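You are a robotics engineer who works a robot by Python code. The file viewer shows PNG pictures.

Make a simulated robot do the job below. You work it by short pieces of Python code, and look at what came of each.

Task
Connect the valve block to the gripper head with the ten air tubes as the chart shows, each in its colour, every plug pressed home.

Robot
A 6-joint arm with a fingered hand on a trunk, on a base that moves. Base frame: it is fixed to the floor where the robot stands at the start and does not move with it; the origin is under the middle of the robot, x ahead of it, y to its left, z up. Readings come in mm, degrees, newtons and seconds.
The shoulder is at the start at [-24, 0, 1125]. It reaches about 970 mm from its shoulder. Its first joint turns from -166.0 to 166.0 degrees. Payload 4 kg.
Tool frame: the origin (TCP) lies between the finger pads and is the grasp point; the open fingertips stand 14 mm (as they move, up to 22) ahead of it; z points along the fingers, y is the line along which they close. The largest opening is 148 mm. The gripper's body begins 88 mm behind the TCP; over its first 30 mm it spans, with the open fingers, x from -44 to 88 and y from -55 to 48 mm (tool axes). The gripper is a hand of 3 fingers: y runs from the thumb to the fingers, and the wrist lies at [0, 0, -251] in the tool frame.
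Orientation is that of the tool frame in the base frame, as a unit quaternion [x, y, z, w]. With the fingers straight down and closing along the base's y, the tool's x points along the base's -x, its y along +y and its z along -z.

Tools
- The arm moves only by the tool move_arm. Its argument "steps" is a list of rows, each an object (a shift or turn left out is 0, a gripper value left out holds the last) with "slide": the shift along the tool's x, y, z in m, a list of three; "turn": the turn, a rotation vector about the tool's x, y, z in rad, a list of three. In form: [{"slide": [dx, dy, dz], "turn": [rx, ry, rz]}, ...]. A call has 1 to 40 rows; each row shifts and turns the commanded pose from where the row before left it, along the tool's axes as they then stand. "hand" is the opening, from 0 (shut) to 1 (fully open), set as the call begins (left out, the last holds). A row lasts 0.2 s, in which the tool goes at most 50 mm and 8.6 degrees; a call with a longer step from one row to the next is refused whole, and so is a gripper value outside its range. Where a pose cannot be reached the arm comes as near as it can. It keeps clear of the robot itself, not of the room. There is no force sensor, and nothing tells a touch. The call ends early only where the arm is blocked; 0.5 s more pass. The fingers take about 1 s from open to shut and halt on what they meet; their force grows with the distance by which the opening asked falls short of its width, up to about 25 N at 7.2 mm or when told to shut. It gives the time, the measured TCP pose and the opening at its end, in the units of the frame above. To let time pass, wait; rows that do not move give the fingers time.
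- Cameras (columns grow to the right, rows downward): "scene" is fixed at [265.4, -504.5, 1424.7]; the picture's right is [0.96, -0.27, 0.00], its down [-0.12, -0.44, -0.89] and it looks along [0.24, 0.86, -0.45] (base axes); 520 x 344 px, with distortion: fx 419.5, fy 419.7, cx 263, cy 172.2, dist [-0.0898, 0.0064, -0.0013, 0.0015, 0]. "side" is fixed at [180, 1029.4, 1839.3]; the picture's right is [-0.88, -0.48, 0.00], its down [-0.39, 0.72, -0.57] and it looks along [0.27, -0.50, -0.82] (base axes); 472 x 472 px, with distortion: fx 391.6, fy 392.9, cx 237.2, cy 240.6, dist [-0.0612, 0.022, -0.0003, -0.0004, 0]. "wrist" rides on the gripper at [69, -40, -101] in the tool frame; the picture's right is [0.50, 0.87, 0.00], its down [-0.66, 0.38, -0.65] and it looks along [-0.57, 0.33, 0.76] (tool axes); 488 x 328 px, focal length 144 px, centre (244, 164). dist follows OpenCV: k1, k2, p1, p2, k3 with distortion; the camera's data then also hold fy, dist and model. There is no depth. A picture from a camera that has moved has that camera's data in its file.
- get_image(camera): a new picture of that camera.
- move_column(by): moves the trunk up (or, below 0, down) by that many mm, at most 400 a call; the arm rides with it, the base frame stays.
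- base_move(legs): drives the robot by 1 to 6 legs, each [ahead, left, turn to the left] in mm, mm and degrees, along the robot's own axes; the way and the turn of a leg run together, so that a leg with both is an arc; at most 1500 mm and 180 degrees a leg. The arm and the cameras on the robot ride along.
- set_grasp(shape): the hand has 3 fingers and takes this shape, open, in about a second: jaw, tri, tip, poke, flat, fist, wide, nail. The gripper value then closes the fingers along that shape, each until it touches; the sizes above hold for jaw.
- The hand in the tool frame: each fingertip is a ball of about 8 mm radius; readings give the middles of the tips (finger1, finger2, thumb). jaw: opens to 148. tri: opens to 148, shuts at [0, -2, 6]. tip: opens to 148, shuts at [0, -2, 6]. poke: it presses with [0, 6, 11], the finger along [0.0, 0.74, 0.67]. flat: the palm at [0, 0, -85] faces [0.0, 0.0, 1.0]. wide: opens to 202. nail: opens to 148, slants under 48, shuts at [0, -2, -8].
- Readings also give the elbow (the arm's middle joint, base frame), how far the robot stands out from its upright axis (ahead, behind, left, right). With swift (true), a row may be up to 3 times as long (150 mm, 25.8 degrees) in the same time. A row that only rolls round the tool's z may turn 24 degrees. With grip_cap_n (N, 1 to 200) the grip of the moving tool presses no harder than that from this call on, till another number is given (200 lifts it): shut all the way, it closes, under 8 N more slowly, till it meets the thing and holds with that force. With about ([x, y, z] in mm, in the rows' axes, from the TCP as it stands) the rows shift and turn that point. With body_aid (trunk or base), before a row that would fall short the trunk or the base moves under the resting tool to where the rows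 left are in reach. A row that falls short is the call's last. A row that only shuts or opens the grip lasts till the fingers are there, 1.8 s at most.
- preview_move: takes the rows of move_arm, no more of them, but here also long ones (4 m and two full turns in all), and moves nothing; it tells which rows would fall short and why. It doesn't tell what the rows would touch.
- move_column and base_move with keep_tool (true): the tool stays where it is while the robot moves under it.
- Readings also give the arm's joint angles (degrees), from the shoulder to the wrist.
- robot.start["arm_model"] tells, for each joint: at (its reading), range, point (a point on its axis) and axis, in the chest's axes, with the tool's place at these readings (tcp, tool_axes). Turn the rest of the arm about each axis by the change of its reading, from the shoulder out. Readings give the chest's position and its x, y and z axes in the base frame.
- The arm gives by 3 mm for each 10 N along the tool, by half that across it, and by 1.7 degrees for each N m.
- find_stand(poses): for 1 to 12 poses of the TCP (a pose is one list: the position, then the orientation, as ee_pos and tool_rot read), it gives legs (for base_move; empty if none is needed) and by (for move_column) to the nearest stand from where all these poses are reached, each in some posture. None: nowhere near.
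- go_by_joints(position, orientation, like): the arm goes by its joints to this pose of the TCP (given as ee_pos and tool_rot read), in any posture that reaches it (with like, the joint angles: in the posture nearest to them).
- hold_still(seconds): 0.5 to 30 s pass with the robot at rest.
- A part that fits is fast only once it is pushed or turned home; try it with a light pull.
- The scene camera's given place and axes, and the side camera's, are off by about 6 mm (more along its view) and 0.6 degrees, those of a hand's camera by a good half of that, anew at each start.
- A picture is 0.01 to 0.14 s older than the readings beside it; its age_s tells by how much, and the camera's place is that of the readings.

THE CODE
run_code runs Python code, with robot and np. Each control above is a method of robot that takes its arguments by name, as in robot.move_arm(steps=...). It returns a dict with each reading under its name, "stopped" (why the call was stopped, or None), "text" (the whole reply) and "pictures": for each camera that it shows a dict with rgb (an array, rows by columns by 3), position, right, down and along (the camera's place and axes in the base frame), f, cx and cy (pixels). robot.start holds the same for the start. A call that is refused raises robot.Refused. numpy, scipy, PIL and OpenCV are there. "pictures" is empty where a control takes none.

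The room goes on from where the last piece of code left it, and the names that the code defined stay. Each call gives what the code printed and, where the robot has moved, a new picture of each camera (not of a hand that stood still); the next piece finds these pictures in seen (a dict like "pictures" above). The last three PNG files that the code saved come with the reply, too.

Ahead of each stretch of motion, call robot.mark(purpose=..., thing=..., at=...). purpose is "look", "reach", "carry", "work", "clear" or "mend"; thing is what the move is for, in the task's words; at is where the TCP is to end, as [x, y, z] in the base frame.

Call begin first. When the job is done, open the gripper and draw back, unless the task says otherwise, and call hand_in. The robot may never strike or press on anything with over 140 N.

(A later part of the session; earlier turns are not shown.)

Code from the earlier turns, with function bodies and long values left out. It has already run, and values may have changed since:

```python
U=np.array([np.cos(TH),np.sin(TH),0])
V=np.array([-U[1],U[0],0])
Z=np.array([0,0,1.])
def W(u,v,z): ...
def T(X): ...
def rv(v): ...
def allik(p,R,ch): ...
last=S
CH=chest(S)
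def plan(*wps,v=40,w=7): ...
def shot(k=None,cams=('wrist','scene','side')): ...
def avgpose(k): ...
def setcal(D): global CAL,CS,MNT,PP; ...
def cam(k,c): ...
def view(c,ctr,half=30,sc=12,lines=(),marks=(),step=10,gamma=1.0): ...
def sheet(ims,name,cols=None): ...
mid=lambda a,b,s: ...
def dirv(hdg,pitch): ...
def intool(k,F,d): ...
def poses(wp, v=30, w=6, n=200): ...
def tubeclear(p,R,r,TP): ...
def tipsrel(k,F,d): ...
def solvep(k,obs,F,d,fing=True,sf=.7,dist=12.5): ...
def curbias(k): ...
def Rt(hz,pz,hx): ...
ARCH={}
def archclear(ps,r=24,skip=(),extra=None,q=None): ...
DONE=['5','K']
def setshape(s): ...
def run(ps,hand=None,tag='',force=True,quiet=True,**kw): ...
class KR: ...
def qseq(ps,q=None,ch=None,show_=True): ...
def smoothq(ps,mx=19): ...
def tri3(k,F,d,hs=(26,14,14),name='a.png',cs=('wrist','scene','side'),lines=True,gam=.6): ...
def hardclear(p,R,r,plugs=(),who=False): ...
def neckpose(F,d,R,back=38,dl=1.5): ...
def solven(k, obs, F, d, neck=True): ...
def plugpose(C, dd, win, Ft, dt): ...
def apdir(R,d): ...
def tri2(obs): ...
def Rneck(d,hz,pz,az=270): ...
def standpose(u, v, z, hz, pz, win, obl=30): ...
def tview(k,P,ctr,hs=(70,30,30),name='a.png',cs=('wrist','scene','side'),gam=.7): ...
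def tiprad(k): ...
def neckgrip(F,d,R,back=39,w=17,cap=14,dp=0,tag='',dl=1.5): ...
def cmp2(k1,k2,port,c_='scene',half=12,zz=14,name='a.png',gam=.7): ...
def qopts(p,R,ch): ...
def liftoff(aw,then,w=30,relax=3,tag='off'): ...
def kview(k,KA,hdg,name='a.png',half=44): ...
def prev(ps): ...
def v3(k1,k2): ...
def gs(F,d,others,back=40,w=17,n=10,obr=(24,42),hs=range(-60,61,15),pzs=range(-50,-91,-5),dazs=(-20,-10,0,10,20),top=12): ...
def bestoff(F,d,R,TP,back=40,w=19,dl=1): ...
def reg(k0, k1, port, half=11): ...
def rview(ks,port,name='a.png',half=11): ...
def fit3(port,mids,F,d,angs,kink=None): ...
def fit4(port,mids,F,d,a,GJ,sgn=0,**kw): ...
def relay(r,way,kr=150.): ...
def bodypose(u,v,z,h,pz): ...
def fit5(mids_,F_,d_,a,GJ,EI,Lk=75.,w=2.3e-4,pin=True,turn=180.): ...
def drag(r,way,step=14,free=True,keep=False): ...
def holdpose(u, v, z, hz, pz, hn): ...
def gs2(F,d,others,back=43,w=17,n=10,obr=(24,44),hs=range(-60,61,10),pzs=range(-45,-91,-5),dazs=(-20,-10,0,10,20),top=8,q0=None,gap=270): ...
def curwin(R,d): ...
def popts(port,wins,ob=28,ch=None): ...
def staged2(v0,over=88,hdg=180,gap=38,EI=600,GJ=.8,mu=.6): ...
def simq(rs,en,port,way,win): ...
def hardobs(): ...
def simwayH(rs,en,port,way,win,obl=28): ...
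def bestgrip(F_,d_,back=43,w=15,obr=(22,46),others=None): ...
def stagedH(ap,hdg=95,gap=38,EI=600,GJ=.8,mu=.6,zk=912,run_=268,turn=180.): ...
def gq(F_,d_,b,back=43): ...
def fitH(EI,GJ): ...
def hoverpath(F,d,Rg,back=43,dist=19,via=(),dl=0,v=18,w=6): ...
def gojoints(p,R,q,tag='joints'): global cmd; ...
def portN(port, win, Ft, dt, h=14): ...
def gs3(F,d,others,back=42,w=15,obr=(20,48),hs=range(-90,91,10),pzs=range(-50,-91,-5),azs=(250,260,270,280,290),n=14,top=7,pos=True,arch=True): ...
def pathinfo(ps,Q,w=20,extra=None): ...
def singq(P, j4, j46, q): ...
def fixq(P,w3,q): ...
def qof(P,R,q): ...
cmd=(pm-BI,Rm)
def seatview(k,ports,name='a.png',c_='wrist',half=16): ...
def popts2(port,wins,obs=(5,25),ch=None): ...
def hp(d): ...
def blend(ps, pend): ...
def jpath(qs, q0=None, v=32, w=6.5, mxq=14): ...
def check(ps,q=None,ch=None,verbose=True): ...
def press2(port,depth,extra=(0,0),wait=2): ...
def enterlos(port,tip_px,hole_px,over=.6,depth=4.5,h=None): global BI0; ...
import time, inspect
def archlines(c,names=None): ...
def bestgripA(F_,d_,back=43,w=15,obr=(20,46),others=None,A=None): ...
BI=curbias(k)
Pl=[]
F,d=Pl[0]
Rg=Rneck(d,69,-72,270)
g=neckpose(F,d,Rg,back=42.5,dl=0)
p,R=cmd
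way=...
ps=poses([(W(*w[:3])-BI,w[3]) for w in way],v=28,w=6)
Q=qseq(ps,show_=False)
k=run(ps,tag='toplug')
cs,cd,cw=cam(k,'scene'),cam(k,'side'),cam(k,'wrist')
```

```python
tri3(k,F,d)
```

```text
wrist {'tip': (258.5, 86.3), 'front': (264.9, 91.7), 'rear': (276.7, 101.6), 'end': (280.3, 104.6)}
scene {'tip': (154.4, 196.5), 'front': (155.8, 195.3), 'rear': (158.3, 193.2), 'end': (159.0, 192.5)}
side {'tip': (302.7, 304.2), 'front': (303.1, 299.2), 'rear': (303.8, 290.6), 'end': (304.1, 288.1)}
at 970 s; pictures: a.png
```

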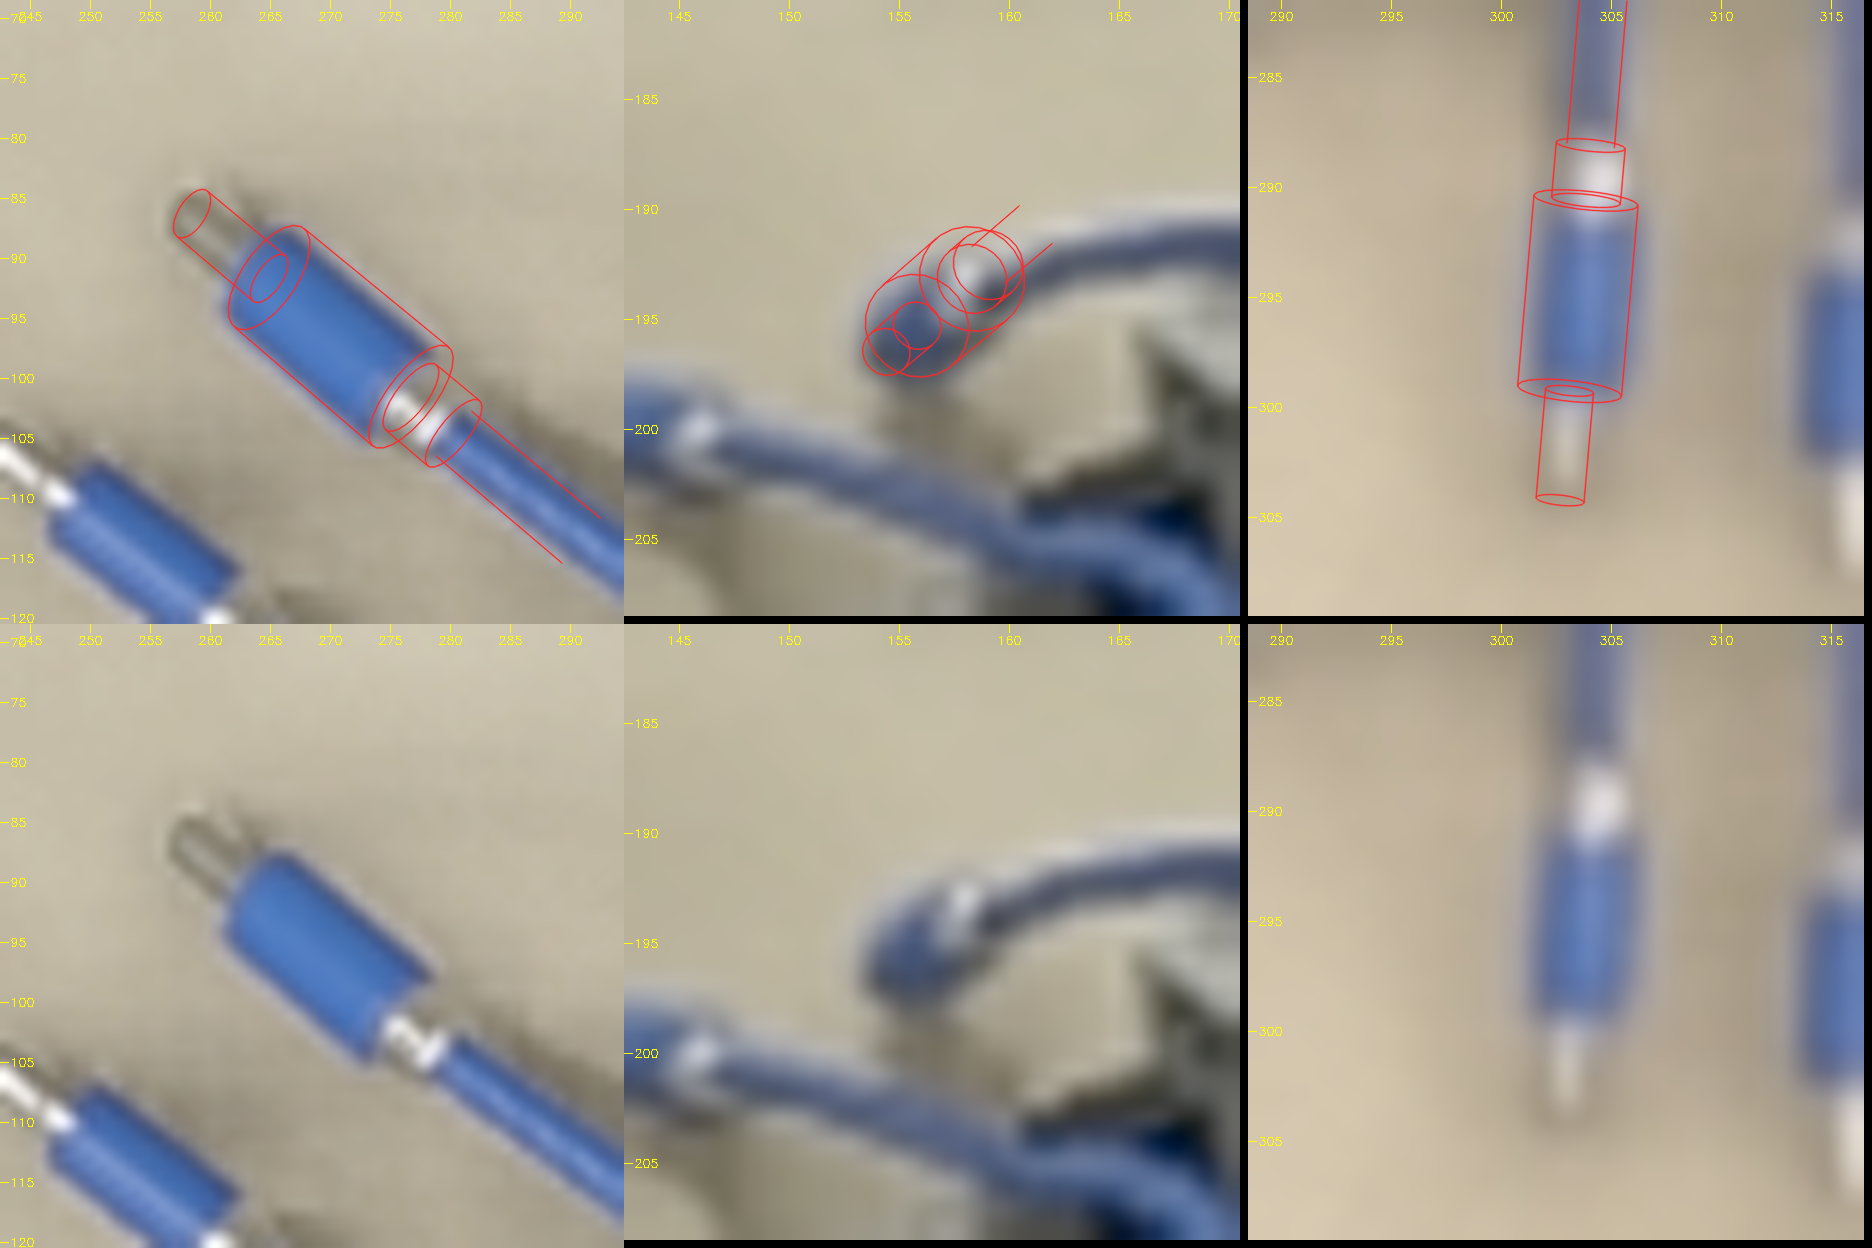

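```python
obs=[('wrist','tip',(258.3,86.3)),('wrist','front',(264.3,91.3)),('wrist','rear',(275.8,101.2)),('wrist','end',(279.3,104.2)),('scene','front',(155.6,195.8)),('scene','end',(158.8,193.3)),('side','tip',(302.8,304.0)),('side','front',(303.4,299.5)),('side','rear',(304.1,291.0))]
F,d=solvep(k,obs,F,d,fing=False); print(T(F).round(1),hp(d),T(F+14*d).round(1))
Fo=Pl[1][0]-U*1.5; do=Pl[1][1]; oth=Fo-np.arange(-14,100,3)[:,None]*do
gs3(F,d,oth,back=42.5,hs=range(-60,61,10),pzs=range(-60,-91,-4),n=16,obr=(22,46))
```

```text
res [-0.4 -0.3  0.2  0.5  0.3  0.4  0.3  0.4  0.2  0.4  0.  -0.7 -0.2  1.4 -0.5  0.5 -0.3  0.2]
[471.1 336.5 859. ] (84, -39) [472.3 347.4 850.2]
   (7.0, 12.5, 8.6, 34, 74, -72, 270, ('head', 'f0.11')) [[-22, 19, 135, 56, 14, 60], [-22, 19, 135, -124, -14, -120]] [7]
   (7.0, 8.6, 10.0, 33, 84, -72, 270, ('head', 'f0.11')) [[-21, 20, 133, 49, 18, 70], [-21, 20, 133, -131, -18, -110]] [3]
   (6.9, 16.7, 7.4, 35, 64, -72, 270, ('head', 'f0.10')) [[-24, 18, 137, 65, 9, 48], [-24, 18, 137, -115, -9, -132]] [13]
   (6.8, 10.7, 6.8, 30, 74, -68, 270, ('head', 'f0.11')) [[-20, 19, 137, 77, 16, 35], [-20, 19, 137, -103, -16, -145]] [3]
   (6.5, 14.6, 10.0, 37, 74, -76, 270, ('head', 'f0.11')) [[-25, 19, 133, 33, 14, 86], [-25, 19, 133, -147, -14, -94]] [13]
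   (6.5, 11.8, 10.9, 37, 84, -76, 270, ('head', 'f0.11')) [[-24, 20, 132, 32, 17, 89], [-24, 20, 131, -148, -17, -91]] [9]
   (6.5, 9.4, 11.8, 37, 94, -76, 270, ('head', 'f0.11')) [[-23, 21, 130, 30, 21, 93], [-23, 21, 130, -150, -21, -87]] [7]
   (6.4, 19.0, 6.7, 36, 54, -72, 270, ('head', 'f1.10')) [[-26, 18, 138, 77, 5, 34], [-26, 18, 138, -103, -5, -146]] [19]
   (6.4, 17.5, 9.2, 38, 64, -76, 270, ('head', 'f0.10')) [[-26, 19, 134, 31, 11, 86], [-26, 19, 134, -149, -11, -94]] [17]
   (6.4, 7.6, 12.7, 38, 104, -76, 270, ('head', 'f0.11')) [[-23, 21, 128, 28, 24, 99], [-23, 21, 128, -152, -24, -81]] [6]
   (6.2, 20.3, 8.7, 40, 54, -76, 270, ('head', 'f0.10')) [[-27, 18, 136, 22, 8, 93], [-27, 18, 136, -158, -8, -87]] [21]
   (6.2, 15.0, 9.6, 33, 84, -72, 280, ('head', 'f0.11')) [[-21, 20, 133, 49, 18, 60], [-21, 20, 133, -131, -18, -120]] [3]
   (6.2, 13.8, 8.6, 34, 74, -72, 280, ('head', 'f1.10')) [[-22, 19, 135, 56, 14, 50], [-22, 19, 135, -124, -14, -130]] [7]
   (6.2, 11.7, 8.3, 29, 84, -68, 280, ('head', 'f0.12')) [[-19, 20, 134, 64, 20, 44], [-19, 20, 134, -116, -20, -137]] [-2]
   (6.2, 11.4, 7.0, 30, 74, -68, 280, ('head', 'f1.11')) [[-20, 19, 137, 77, 16, 25], [-20, 19, 137, -103, -16, -155]] [3]
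   (6.2, 11.0, 11.0, 34, 94, -72, 280, ('head', 'f0.12')) [[-20, 21, 131, 43, 22, 70], [-20, 21, 131, -137, -22, -110]] [0]
at 970 s; pictures: none, as the robot has not moved
```

```python
BI=curbias(k)
Rg=Rneck(d,83,-74,272); g=neckpose(F,d,Rg,back=42.5,dl=0); ad=apdir(Rg,d)
robot.mark(purpose='reach',thing='plug of the blue air tube (1-C)',at=g[0].round().tolist())
setshape('jaw')
ps=poses([(g[0]-BI+ad*65+V*12,mid(cmd[1],Rg,.7)),(g[0]-BI+ad*26,Rg)],v=14,w=3)
Q=qseq(ps); pathinfo(ps,Q,w=40)
k=run(ps+[ps[-1]],hand=15.5/148,tag='hoverneck')
tri3(k,F,d,hs=(40,14,14)); print(last['grip_width']); tipsrel(k,F,d)
```

```text
j3 [127, 128, 128, 129, 131, 132, 133, 133, 133]
j4 [-1, 3, 7, 12, 17, 23, 28, 32, 33]
j5 [34, 32, 30, 28, 26, 23, 22, 20, 20]
j6 [134, 128, 121, 114, 106, 99, 92, 88, 86]
rows 9 hard [94, 84, 74, 64, 54, 44, 32, 26, 23]
tubes [73, 63, 55, 47, 39, 29, 19, 14, 12]
tcp [[443, 344, 988], [460, 330, 974], [468, 317, 953], [468, 307, 928], [467, 304, 917]]
t=973.2 stop: None TCP(uvz) [467.11 302.73 916.1 ] err(uvz) [ 7.62 -0.09 -5.01] rot [ 0.16  0.25 -0.41] w 17.5 [[13.3, 6.2, 5.5], [-11.6, 6.7, 5.0], [-0.7, -17.8, 6.0]] q [-23.  16. 132.  34.  20.  85.]
wrist {'tip': (222.7, 107.4), 'front': (227.9, 114.8), 'rear': (237.9, 129.1), 'end': (241.1, 133.6)}
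scene {'tip': (154.3, 197.1), 'front': (155.7, 195.9), 'rear': (158.1, 193.7), 'end': (158.8, 193.1)}
side {'tip': (302.7, 304.7), 'front': (303.2, 299.7), 'rear': (304.0, 291.1), 'end': (304.2, 288.6)}
17.5
tips: dist to axis [20.  18.2 33.9] along [-61.3 -62.5 -47.4]
at 973 s; pictures: scene, wrist, side, a.png
```

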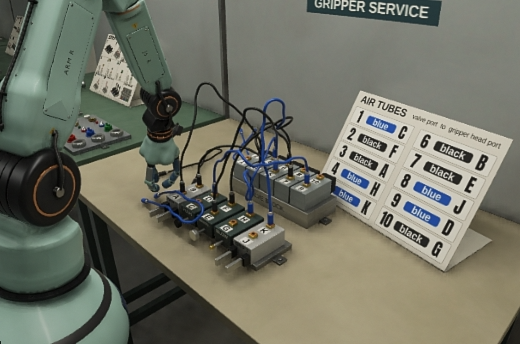

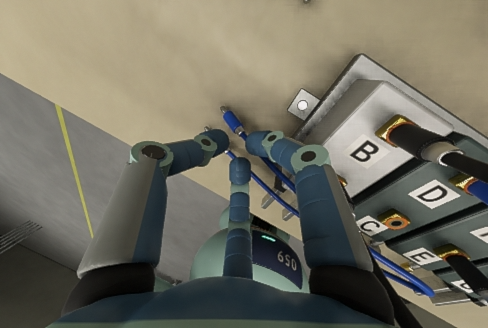

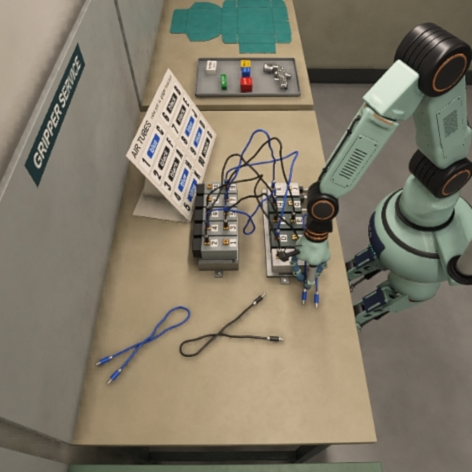

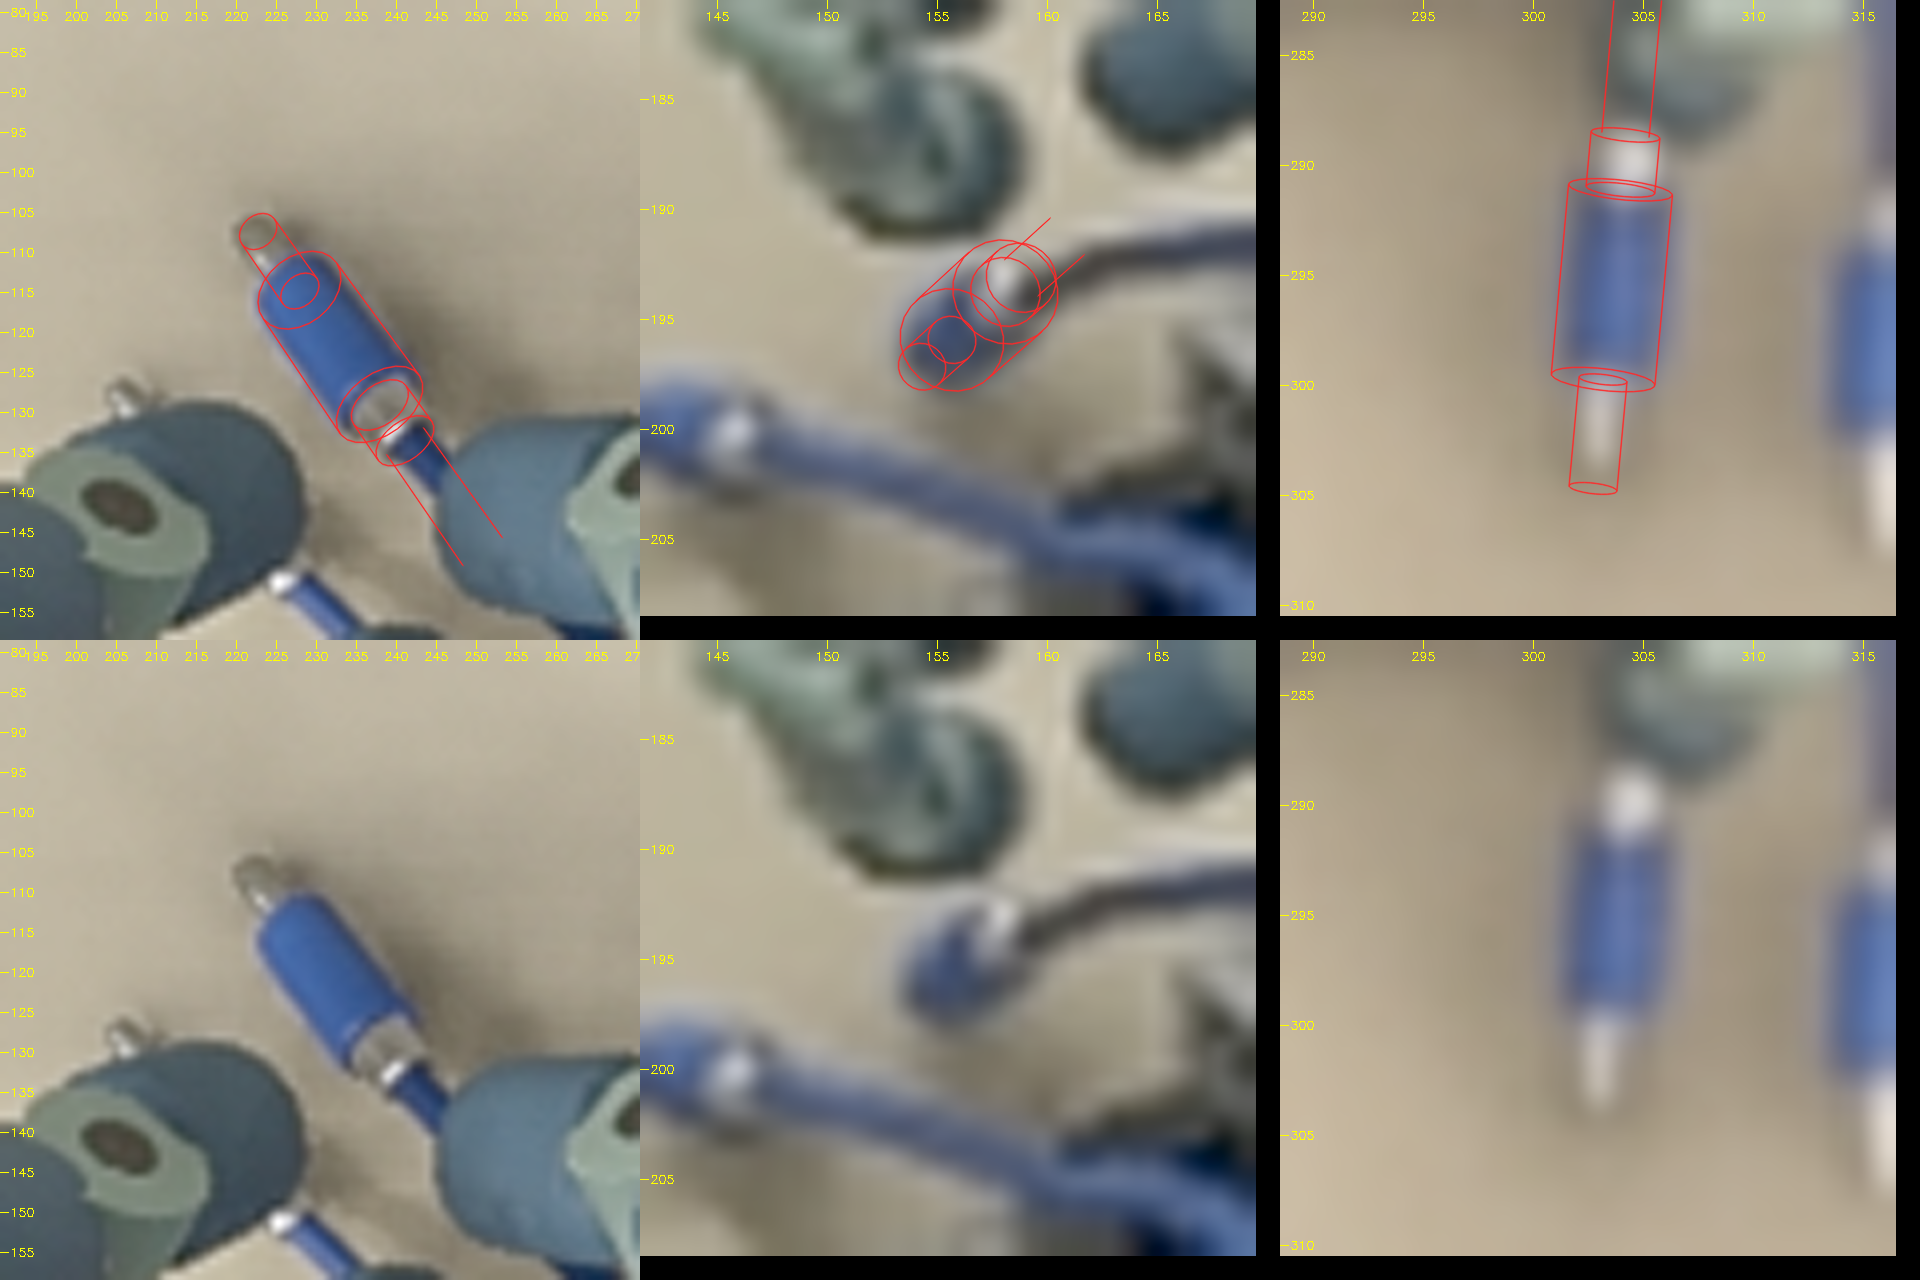

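```python
BI=curbias(k); F=F+Z*.5
g=neckpose(F,d,Rg,back=42.5,dl=0)
k=run(plan((g[0]-BI,Rg),v=6),hand=15.5/148,tag='downneck'); tipsrel(k,F,d)
def raised(F,d,ang):
    tip=F+14*d; ax=np.cross(d,-Z); ax/=np.linalg.norm(ax); d2=rv(ax*np.radians(ang))@d; return tip-14*d2,d2
F2,d2=raised(F,d,10); print(hp(d2)); g2=neckpose(F2,d2,Rg,back=42.5,dl=0); p=cmd[0]; dp=g2[0]-g[0]
k=run([(p,Rg),(p,Rg)]+[(p+dp*t,Rg) for t in (.33,.66,1)],hand=7.5/148,tag='ring',grip_cap_n=14); F,d=F2,d2
tipsrel(k,F,d); print(last['grip_width']); tri3(k,F,d,hs=(26,14,14))
```

```text
t=974.8 stop: None TCP(uvz) [468.22 301.65 892.5 ] err(uvz) [ 8.64 -0.85 -4.58] rot [ 0.16  0.25 -0.41] w 15.5 [[13.1, 7.9, 5.7], [-12.5, 7.8, 6.5], [0.5, -15.8, 6.1]] q [-22.  20. 132.  41.  17.  77.]
tips: dist to axis [15.3 14.  12.3] along [-46.9 -46.7 -33.2]
(84, -49)
t=976.9 stop: None TCP(uvz) [469.93 308.37 899.3 ] err(uvz) [ 9.63 -0.9  -4.89] rot [ 0.16  0.25 -0.41] w 8.1 [[7.8, 2.8, 5.2], [-9.6, 4.3, 4.4], [-0.1, -9.1, 5.2]] q [-24.  19. 131.  38.  18.  81.]
tips: dist to axis [9.6 8.5 8.9] along [-44.2 -45.7 -39.2]
8.1
wrist {'tip': (221.5, 115.6), 'front': (225.2, 123.5), 'rear': (232.6, 139.3), 'end': (235.0, 144.4)}
scene {'tip': (154.3, 197.0), 'front': (155.3, 195.0), 'rear': (157.1, 191.3), 'end': (157.6, 190.3)}
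side {'tip': (302.7, 304.6), 'front': (303.3, 299.9), 'rear': (304.2, 291.7), 'end': (304.5, 289.3)}
at 977 s; pictures: scene, wrist, side, a.png
```

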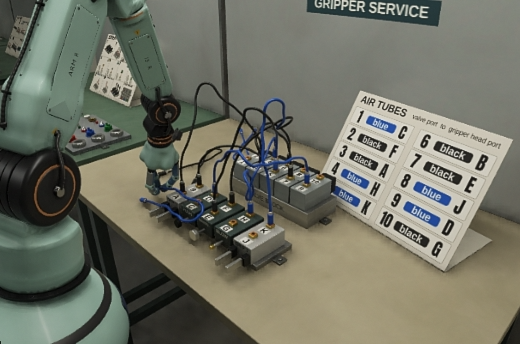

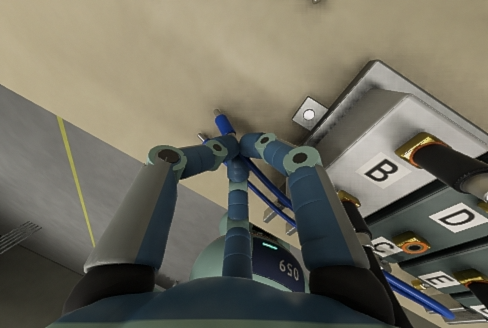

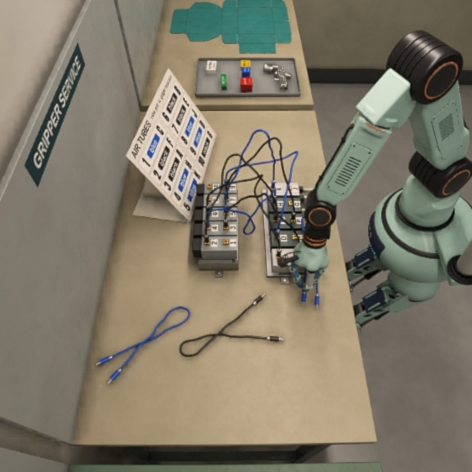

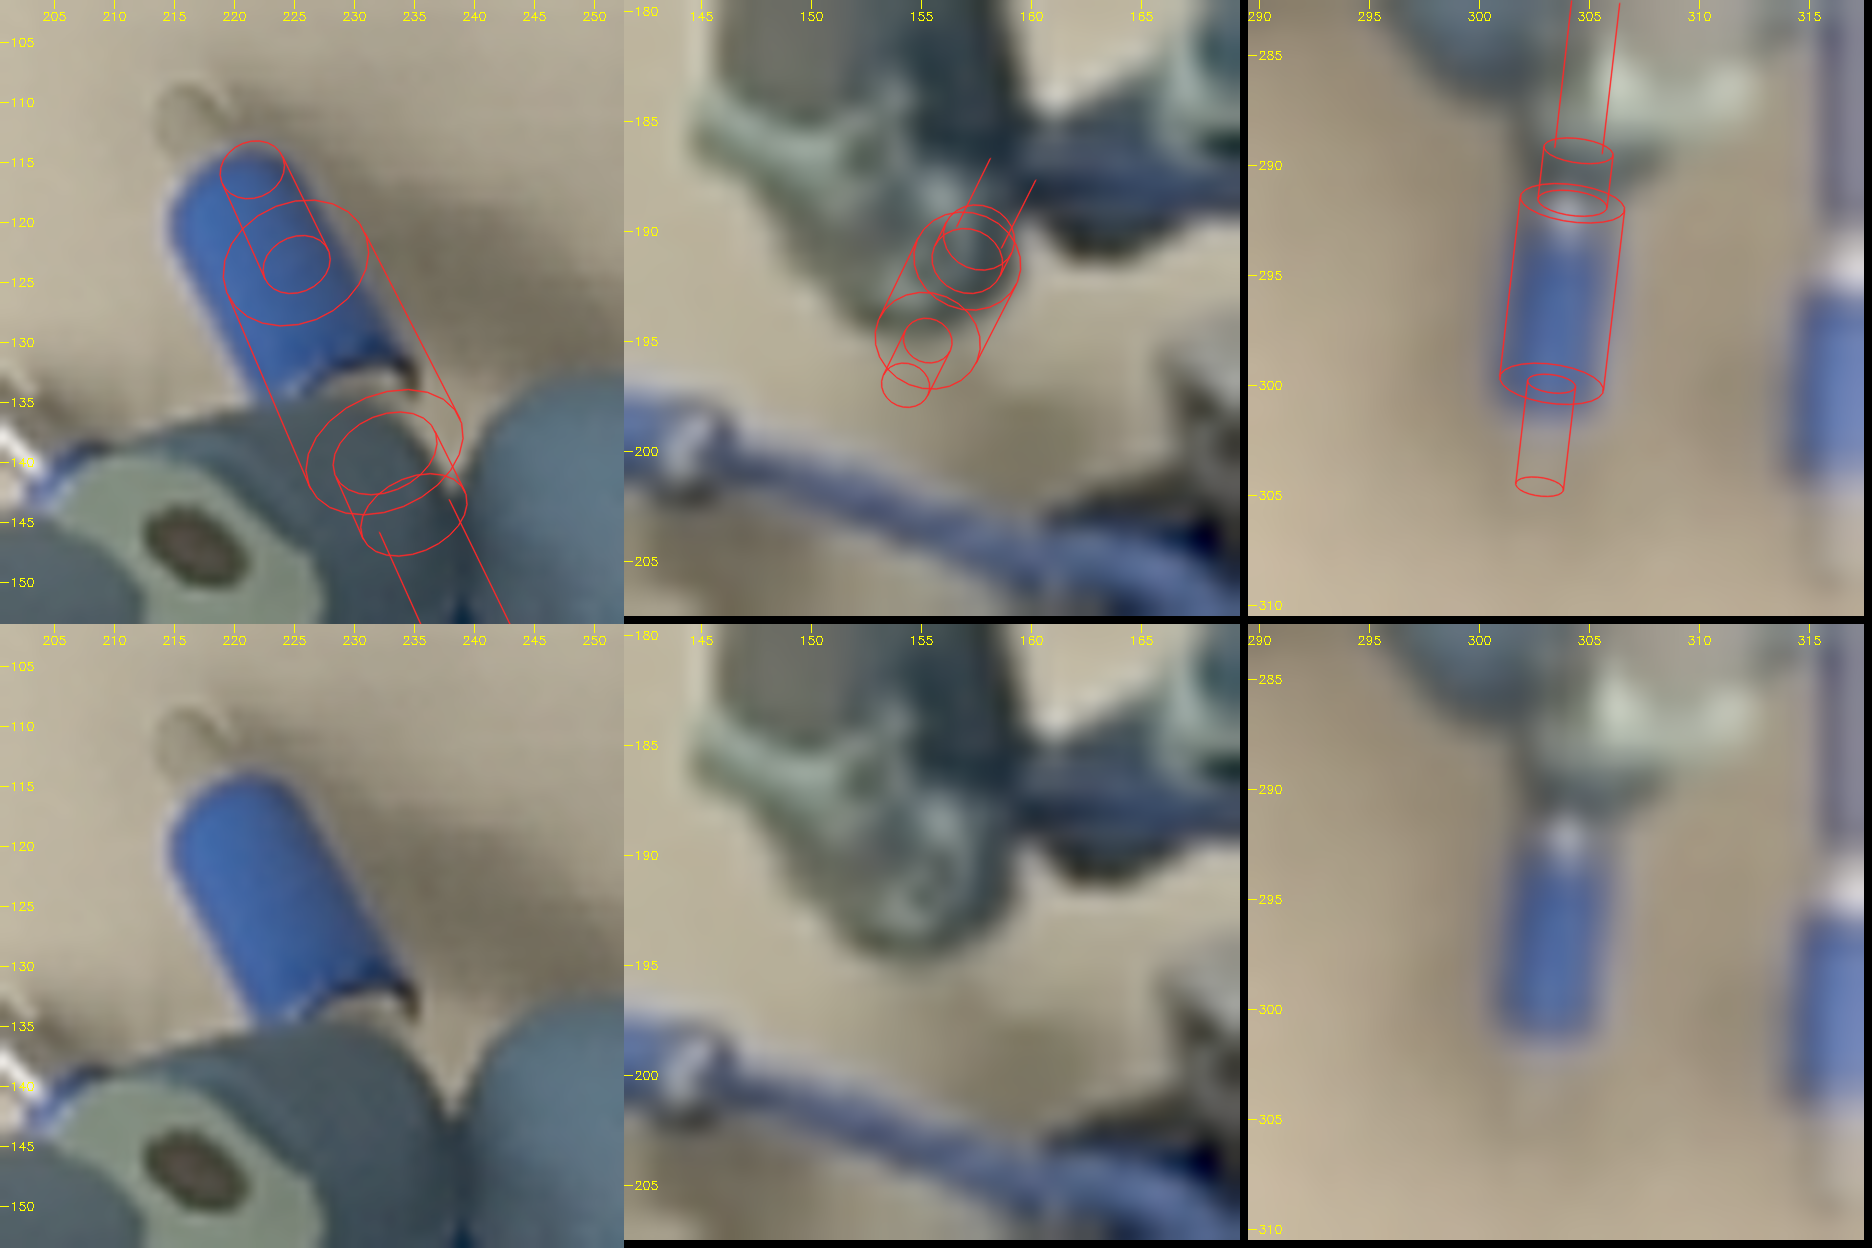

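```python
obs=[('wrist','tip',(216.3,111.3)),('wrist','front',(220.3,119.5)),('wrist','rear',(228.8,136),1.),('side','front',(302.8,301)),('side','rear',(303.8,293))]
F,d=solven(k,obs,F,d); Ft,dt=intool(k,F,d); print(T(F).round(1),hp(d))
k=run([cmd]*3,hand=3.5/148,tag='firm',grip_cap_n=14); print(last['grip_width']); tri3(k,F,d,hs=(26,14,14))
```

```text
res [-0.2 -0.1  0.4  0.2  0.2  0.1 -0.   0.9  0.1 -0.6  0.2 -0.5 -0.5] back 44.9
in tool F [  0.9  -23.8   43.44] d [ 0.03 -0.49  0.87] a' 61 az -86
[473.6 343.6 864. ] (83, -45)
t=978.3 stop: None TCP(uvz) [469.62 308.43 899.3 ] err(uvz) [ 9.32 -0.84 -4.89] rot [ 0.27  0.22 -0.42] w 6.5 [[7.8, 2.8, 5.2], [-9.4, 3.3, 4.1], [-0.4, -7.7, 3.8]] q [-24.  19. 131.  38.  18.  81.]
6.5
wrist {'tip': (216.4, 111.2), 'front': (220.7, 119.5), 'rear': (229.2, 136.0), 'end': (231.9, 141.3)}
scene {'tip': (153.8, 194.8), 'front': (154.8, 193.1), 'rear': (156.8, 190.1), 'end': (157.3, 189.2)}
side {'tip': (302.2, 306.1), 'front': (302.8, 301.3), 'rear': (303.8, 292.8), 'end': (304.1, 290.4)}
at 978 s; pictures: scene, wrist, side, a.png
```

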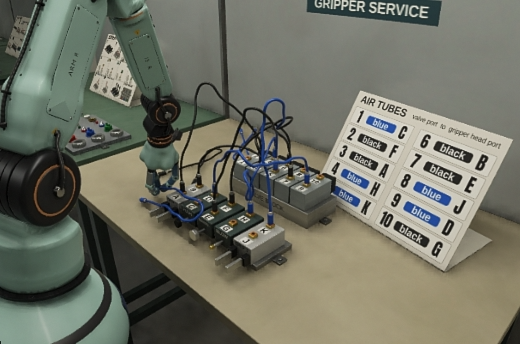

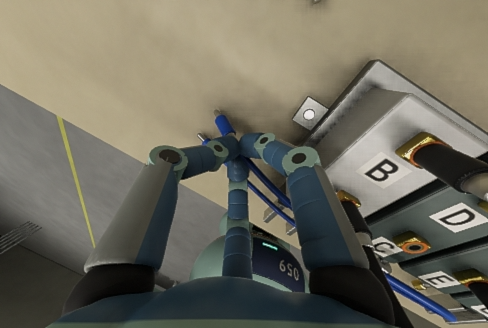

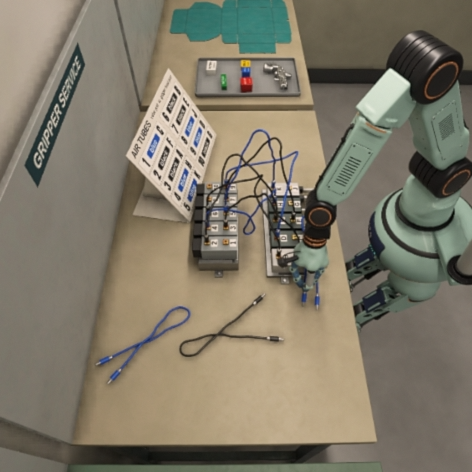

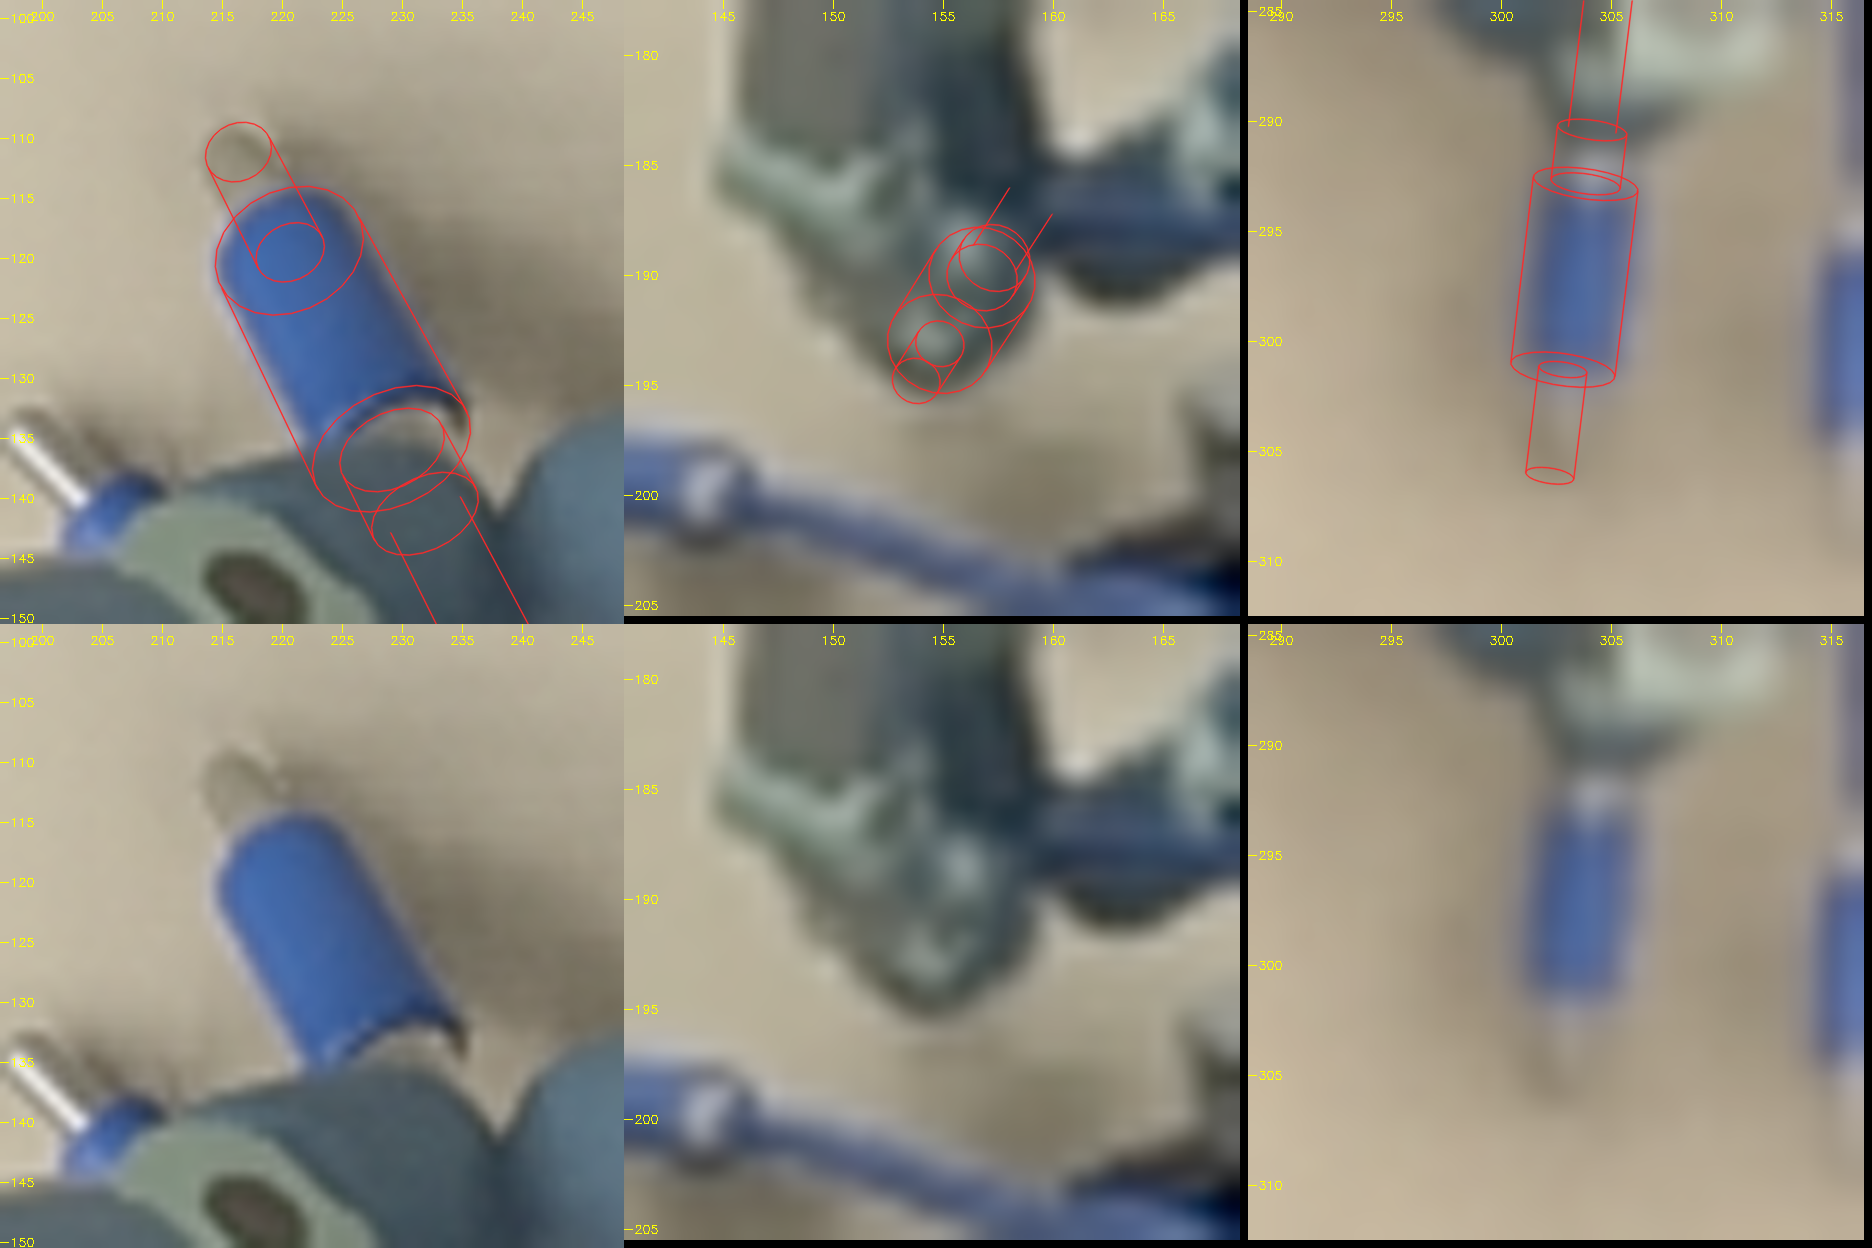

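```python
BI=curbias(k)
way=[(462,340,905,83,-52,262),(412,295,945,80,-68,255),(395,215,955,70,-84,238),(425,165,955,45,-88,222)]
wp=[plugpose(W(*x[:3]),dirv(x[3],x[4]),x[5],Ft,dt) for x in way]
ps=smoothq(poses([(p_-BI,R_) for p_,R_ in wp],v=24,w=6)); Q=qseq(ps); pathinfo(ps,Q,w=6); prev(ps)
for win in (195,210,225,240):
    p_,R_=portN('C',win,Ft,dt,h=-12); print(win,{n:int(tubeclear(p_,R_,10,v)) for n,v in ARCH.items() if tubeclear(p_,R_,10,v)<10},hardclear(p_,R_,20,DONE,True),archclear([(p_,R_)],10))
```

```text
j3 [132, 131, 129, 129, 130, 129, 128, 128, 127, 127, 126, 124, 123, 122]
j4 [28, 14, 3, -3, -8, -11, -12, -13, -14, -14, -14, -13, -13, -13]
j5 [20, 24, 31, 36, 42, 48, 53, 57, 60, 63, 64, 66, 67, 67]
j6 [92, 109, 123, 132, 140, 146, 151, 155, 158, 161, 163, 164, 164, 164]
rows 14 hard [31, 43, 54, 61, 69, 76, 78, 82, 87, 85, 77, 67, 64, 63]
tubes [17, 32, 39, 37, 41, 47, 50, 47, 31, 12, -1, 7, 22, 22]
tcp [[468, 310, 911], [453, 309, 954], [421, 290, 982], [403, 261, 997], [395, 228, 1003], [399, 193, 1004], [420, 167, 1005]]
preview: every row is in reach | fingertips at the last pose, as now bent (base frame): [[297.0, 343.0, 1002.0], [280.0, 348.0, 1002.0], [292.0, 355.0, 998.0]]
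195 {'4H': 5, '9D': 2, '6B': -17, '3A': 2} (10.6, 'plugD', 'f2.7') [-40]
210 {'9D': -1, '6B': -11, '3A': -11} (17.5, 'plugD', 'f2.6') [-46]
225 {'9D': -5, '6B': 2, '3A': -24} (22.0, 'plugB', 'f2.12') [-38]
240 {'9D': -6, '3A': -29} (22.6, 'plugA', 'f2.8') [-29]
at 978 s; pictures: scene, wrist, side
```

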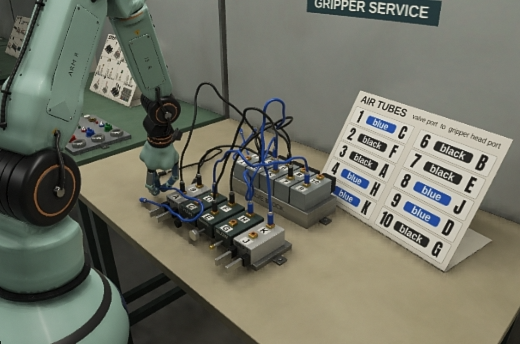

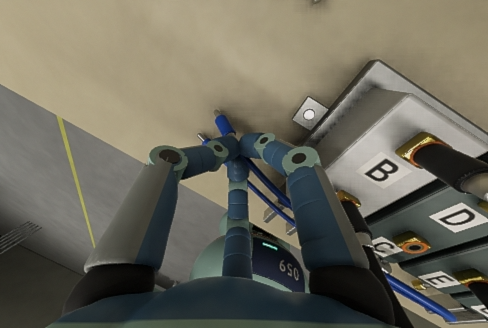

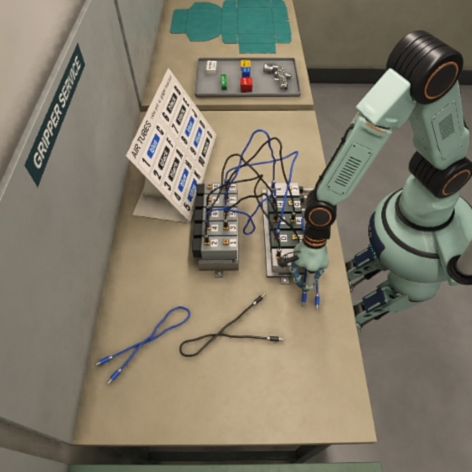

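```python
way=[(460,312,935,Rt(83,-80,-6)),(415,280,975,Rt(250,-88,-14)),(397,215,990,Rt(240,-81,-30)),(420,170,992,Rt(225,-79,-45))]
ps=smoothq(poses([(W(*w[:3])-BI,w[3]) for w in way],v=24,w=6)); Q=qseq(ps); pathinfo(ps,Q,w=6)
robot.mark(purpose='carry',thing='plug of the blue air tube to port C',at=(PP['C']+Z*70).round().tolist())
k=run(ps,tag='carryC'); time.sleep(.5); shot(k); print(last['grip_width'])
p,R=avgpose(k); F,d=p+R@Ft,R@dt; tri3(k,F,d,hs=(26,14,14))
```

```text
j3 [132, 132, 131, 131, 132, 133, 134, 135, 136, 136, 135, 134, 133]
j4 [28, 19, 12, 2, -5, -9, -10, -11, -11, -11, -11, -10, -10]
j5 [19, 21, 24, 29, 34, 38, 42, 44, 46, 47, 48, 49, 49]
j6 [94, 104, 113, 128, 138, 146, 151, 155, 158, 160, 161, 162, 162]
rows 13 hard [32, 39, 43, 50, 55, 62, 67, 73, 78, 74, 68, 65, 65]
tubes [19, 27, 35, 36, 35, 38, 44, 33, 21, 19, 28, 32, 30]
tcp [[468, 311, 910], [461, 312, 932], [432, 297, 963], [407, 263, 981], [397, 220, 990], [409, 183, 992], [420, 170, 992]]
t=981.4 stop: None TCP(uvz) [418.47 171.1  993.2 ] err(uvz) [ 7.73  0.76 -3.9 ] rot [-0.1  -0.12 -0.33] w 4.4 [[9.3, 4.0, 5.8], [-9.4, 3.9, 6.3], [-0.1, -9.0, 4.8]] q [-19.   3. 132. -10.  48. 162.]
4.4
wrist {'tip': (216.2, 111.2), 'front': (220.5, 119.6), 'rear': (229.0, 136.1), 'end': (231.7, 141.4)}
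scene {'tip': (173.0, 197.9), 'front': (171.8, 193.9), 'rear': (169.7, 186.8), 'end': (169.1, 184.6)}
side {'tip': (314.3, 239.1), 'front': (316.2, 235.6), 'rear': (319.5, 229.4), 'end': (320.5, 227.6)}
at 982 s; pictures: scene, wrist, side, a.png
```

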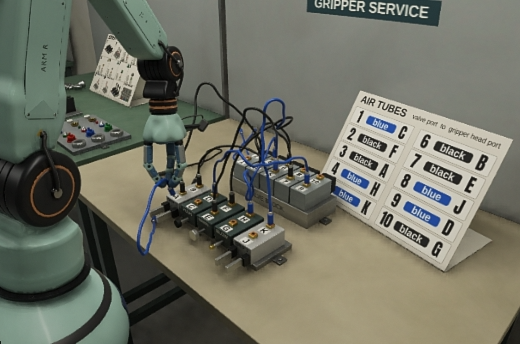

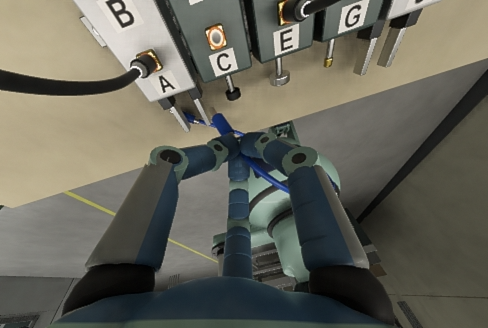

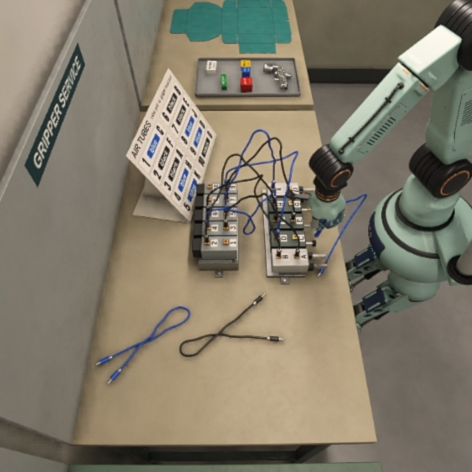

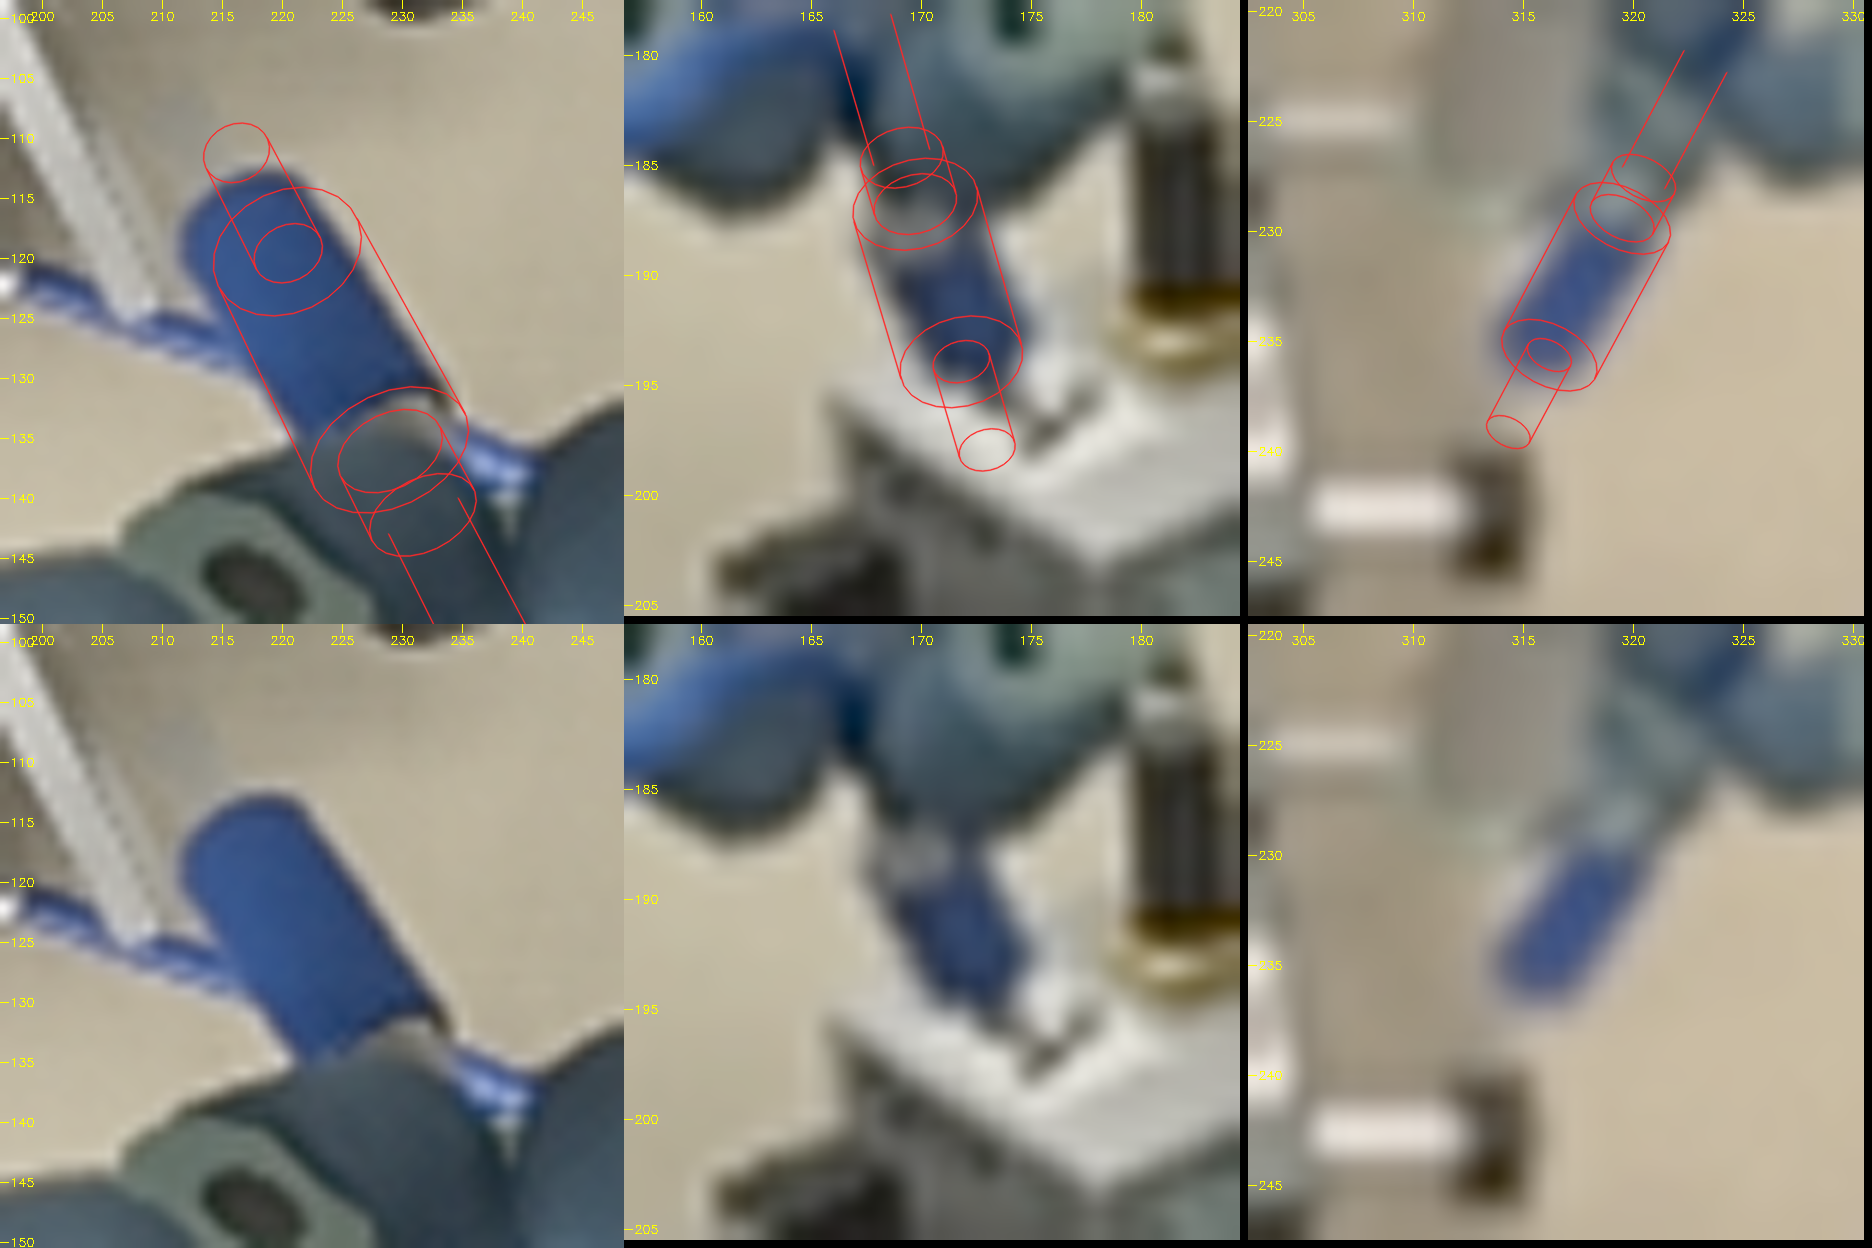

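```python
obs=[('wrist','tip',(212.0,109.3),1.),('wrist','front',(217.8,118.0)),('wrist','rear',(227.8,135.5),1.),('side','front',(315.7,235.5)),('side','rear',(319.2,230)),('scene','front',(172.4,193.5)),('scene','rear',(170,187.3),.6)]
F,d=solven(k,obs,F,d); Ft,dt=intool(k,F,d); print(T(F).round(1),hp(d))
cs,cd,cw=cam(k,'scene'),cam(k,'side'),cam(k,'wrist')
sheet([view(cs,(165,215),55,8,step=10),view(cd,(325,235),55,8,step=10)],'a.png',2)
```

```text
res [ 0.8 -0.2  0.5  0.   0.4 -0.3 -1.   2.1  0.2 -0.9 -0.4 -0.5 -0.3 -0.5  0.4 -0.3 -0. ] back 45.7
in tool F [  1.38 -26.64  43.01] d [ 0.05 -0.57  0.82] a' 55 az -85
[432.3 182.2 944.9] (37, -66)
at 982 s; pictures: a.png
```

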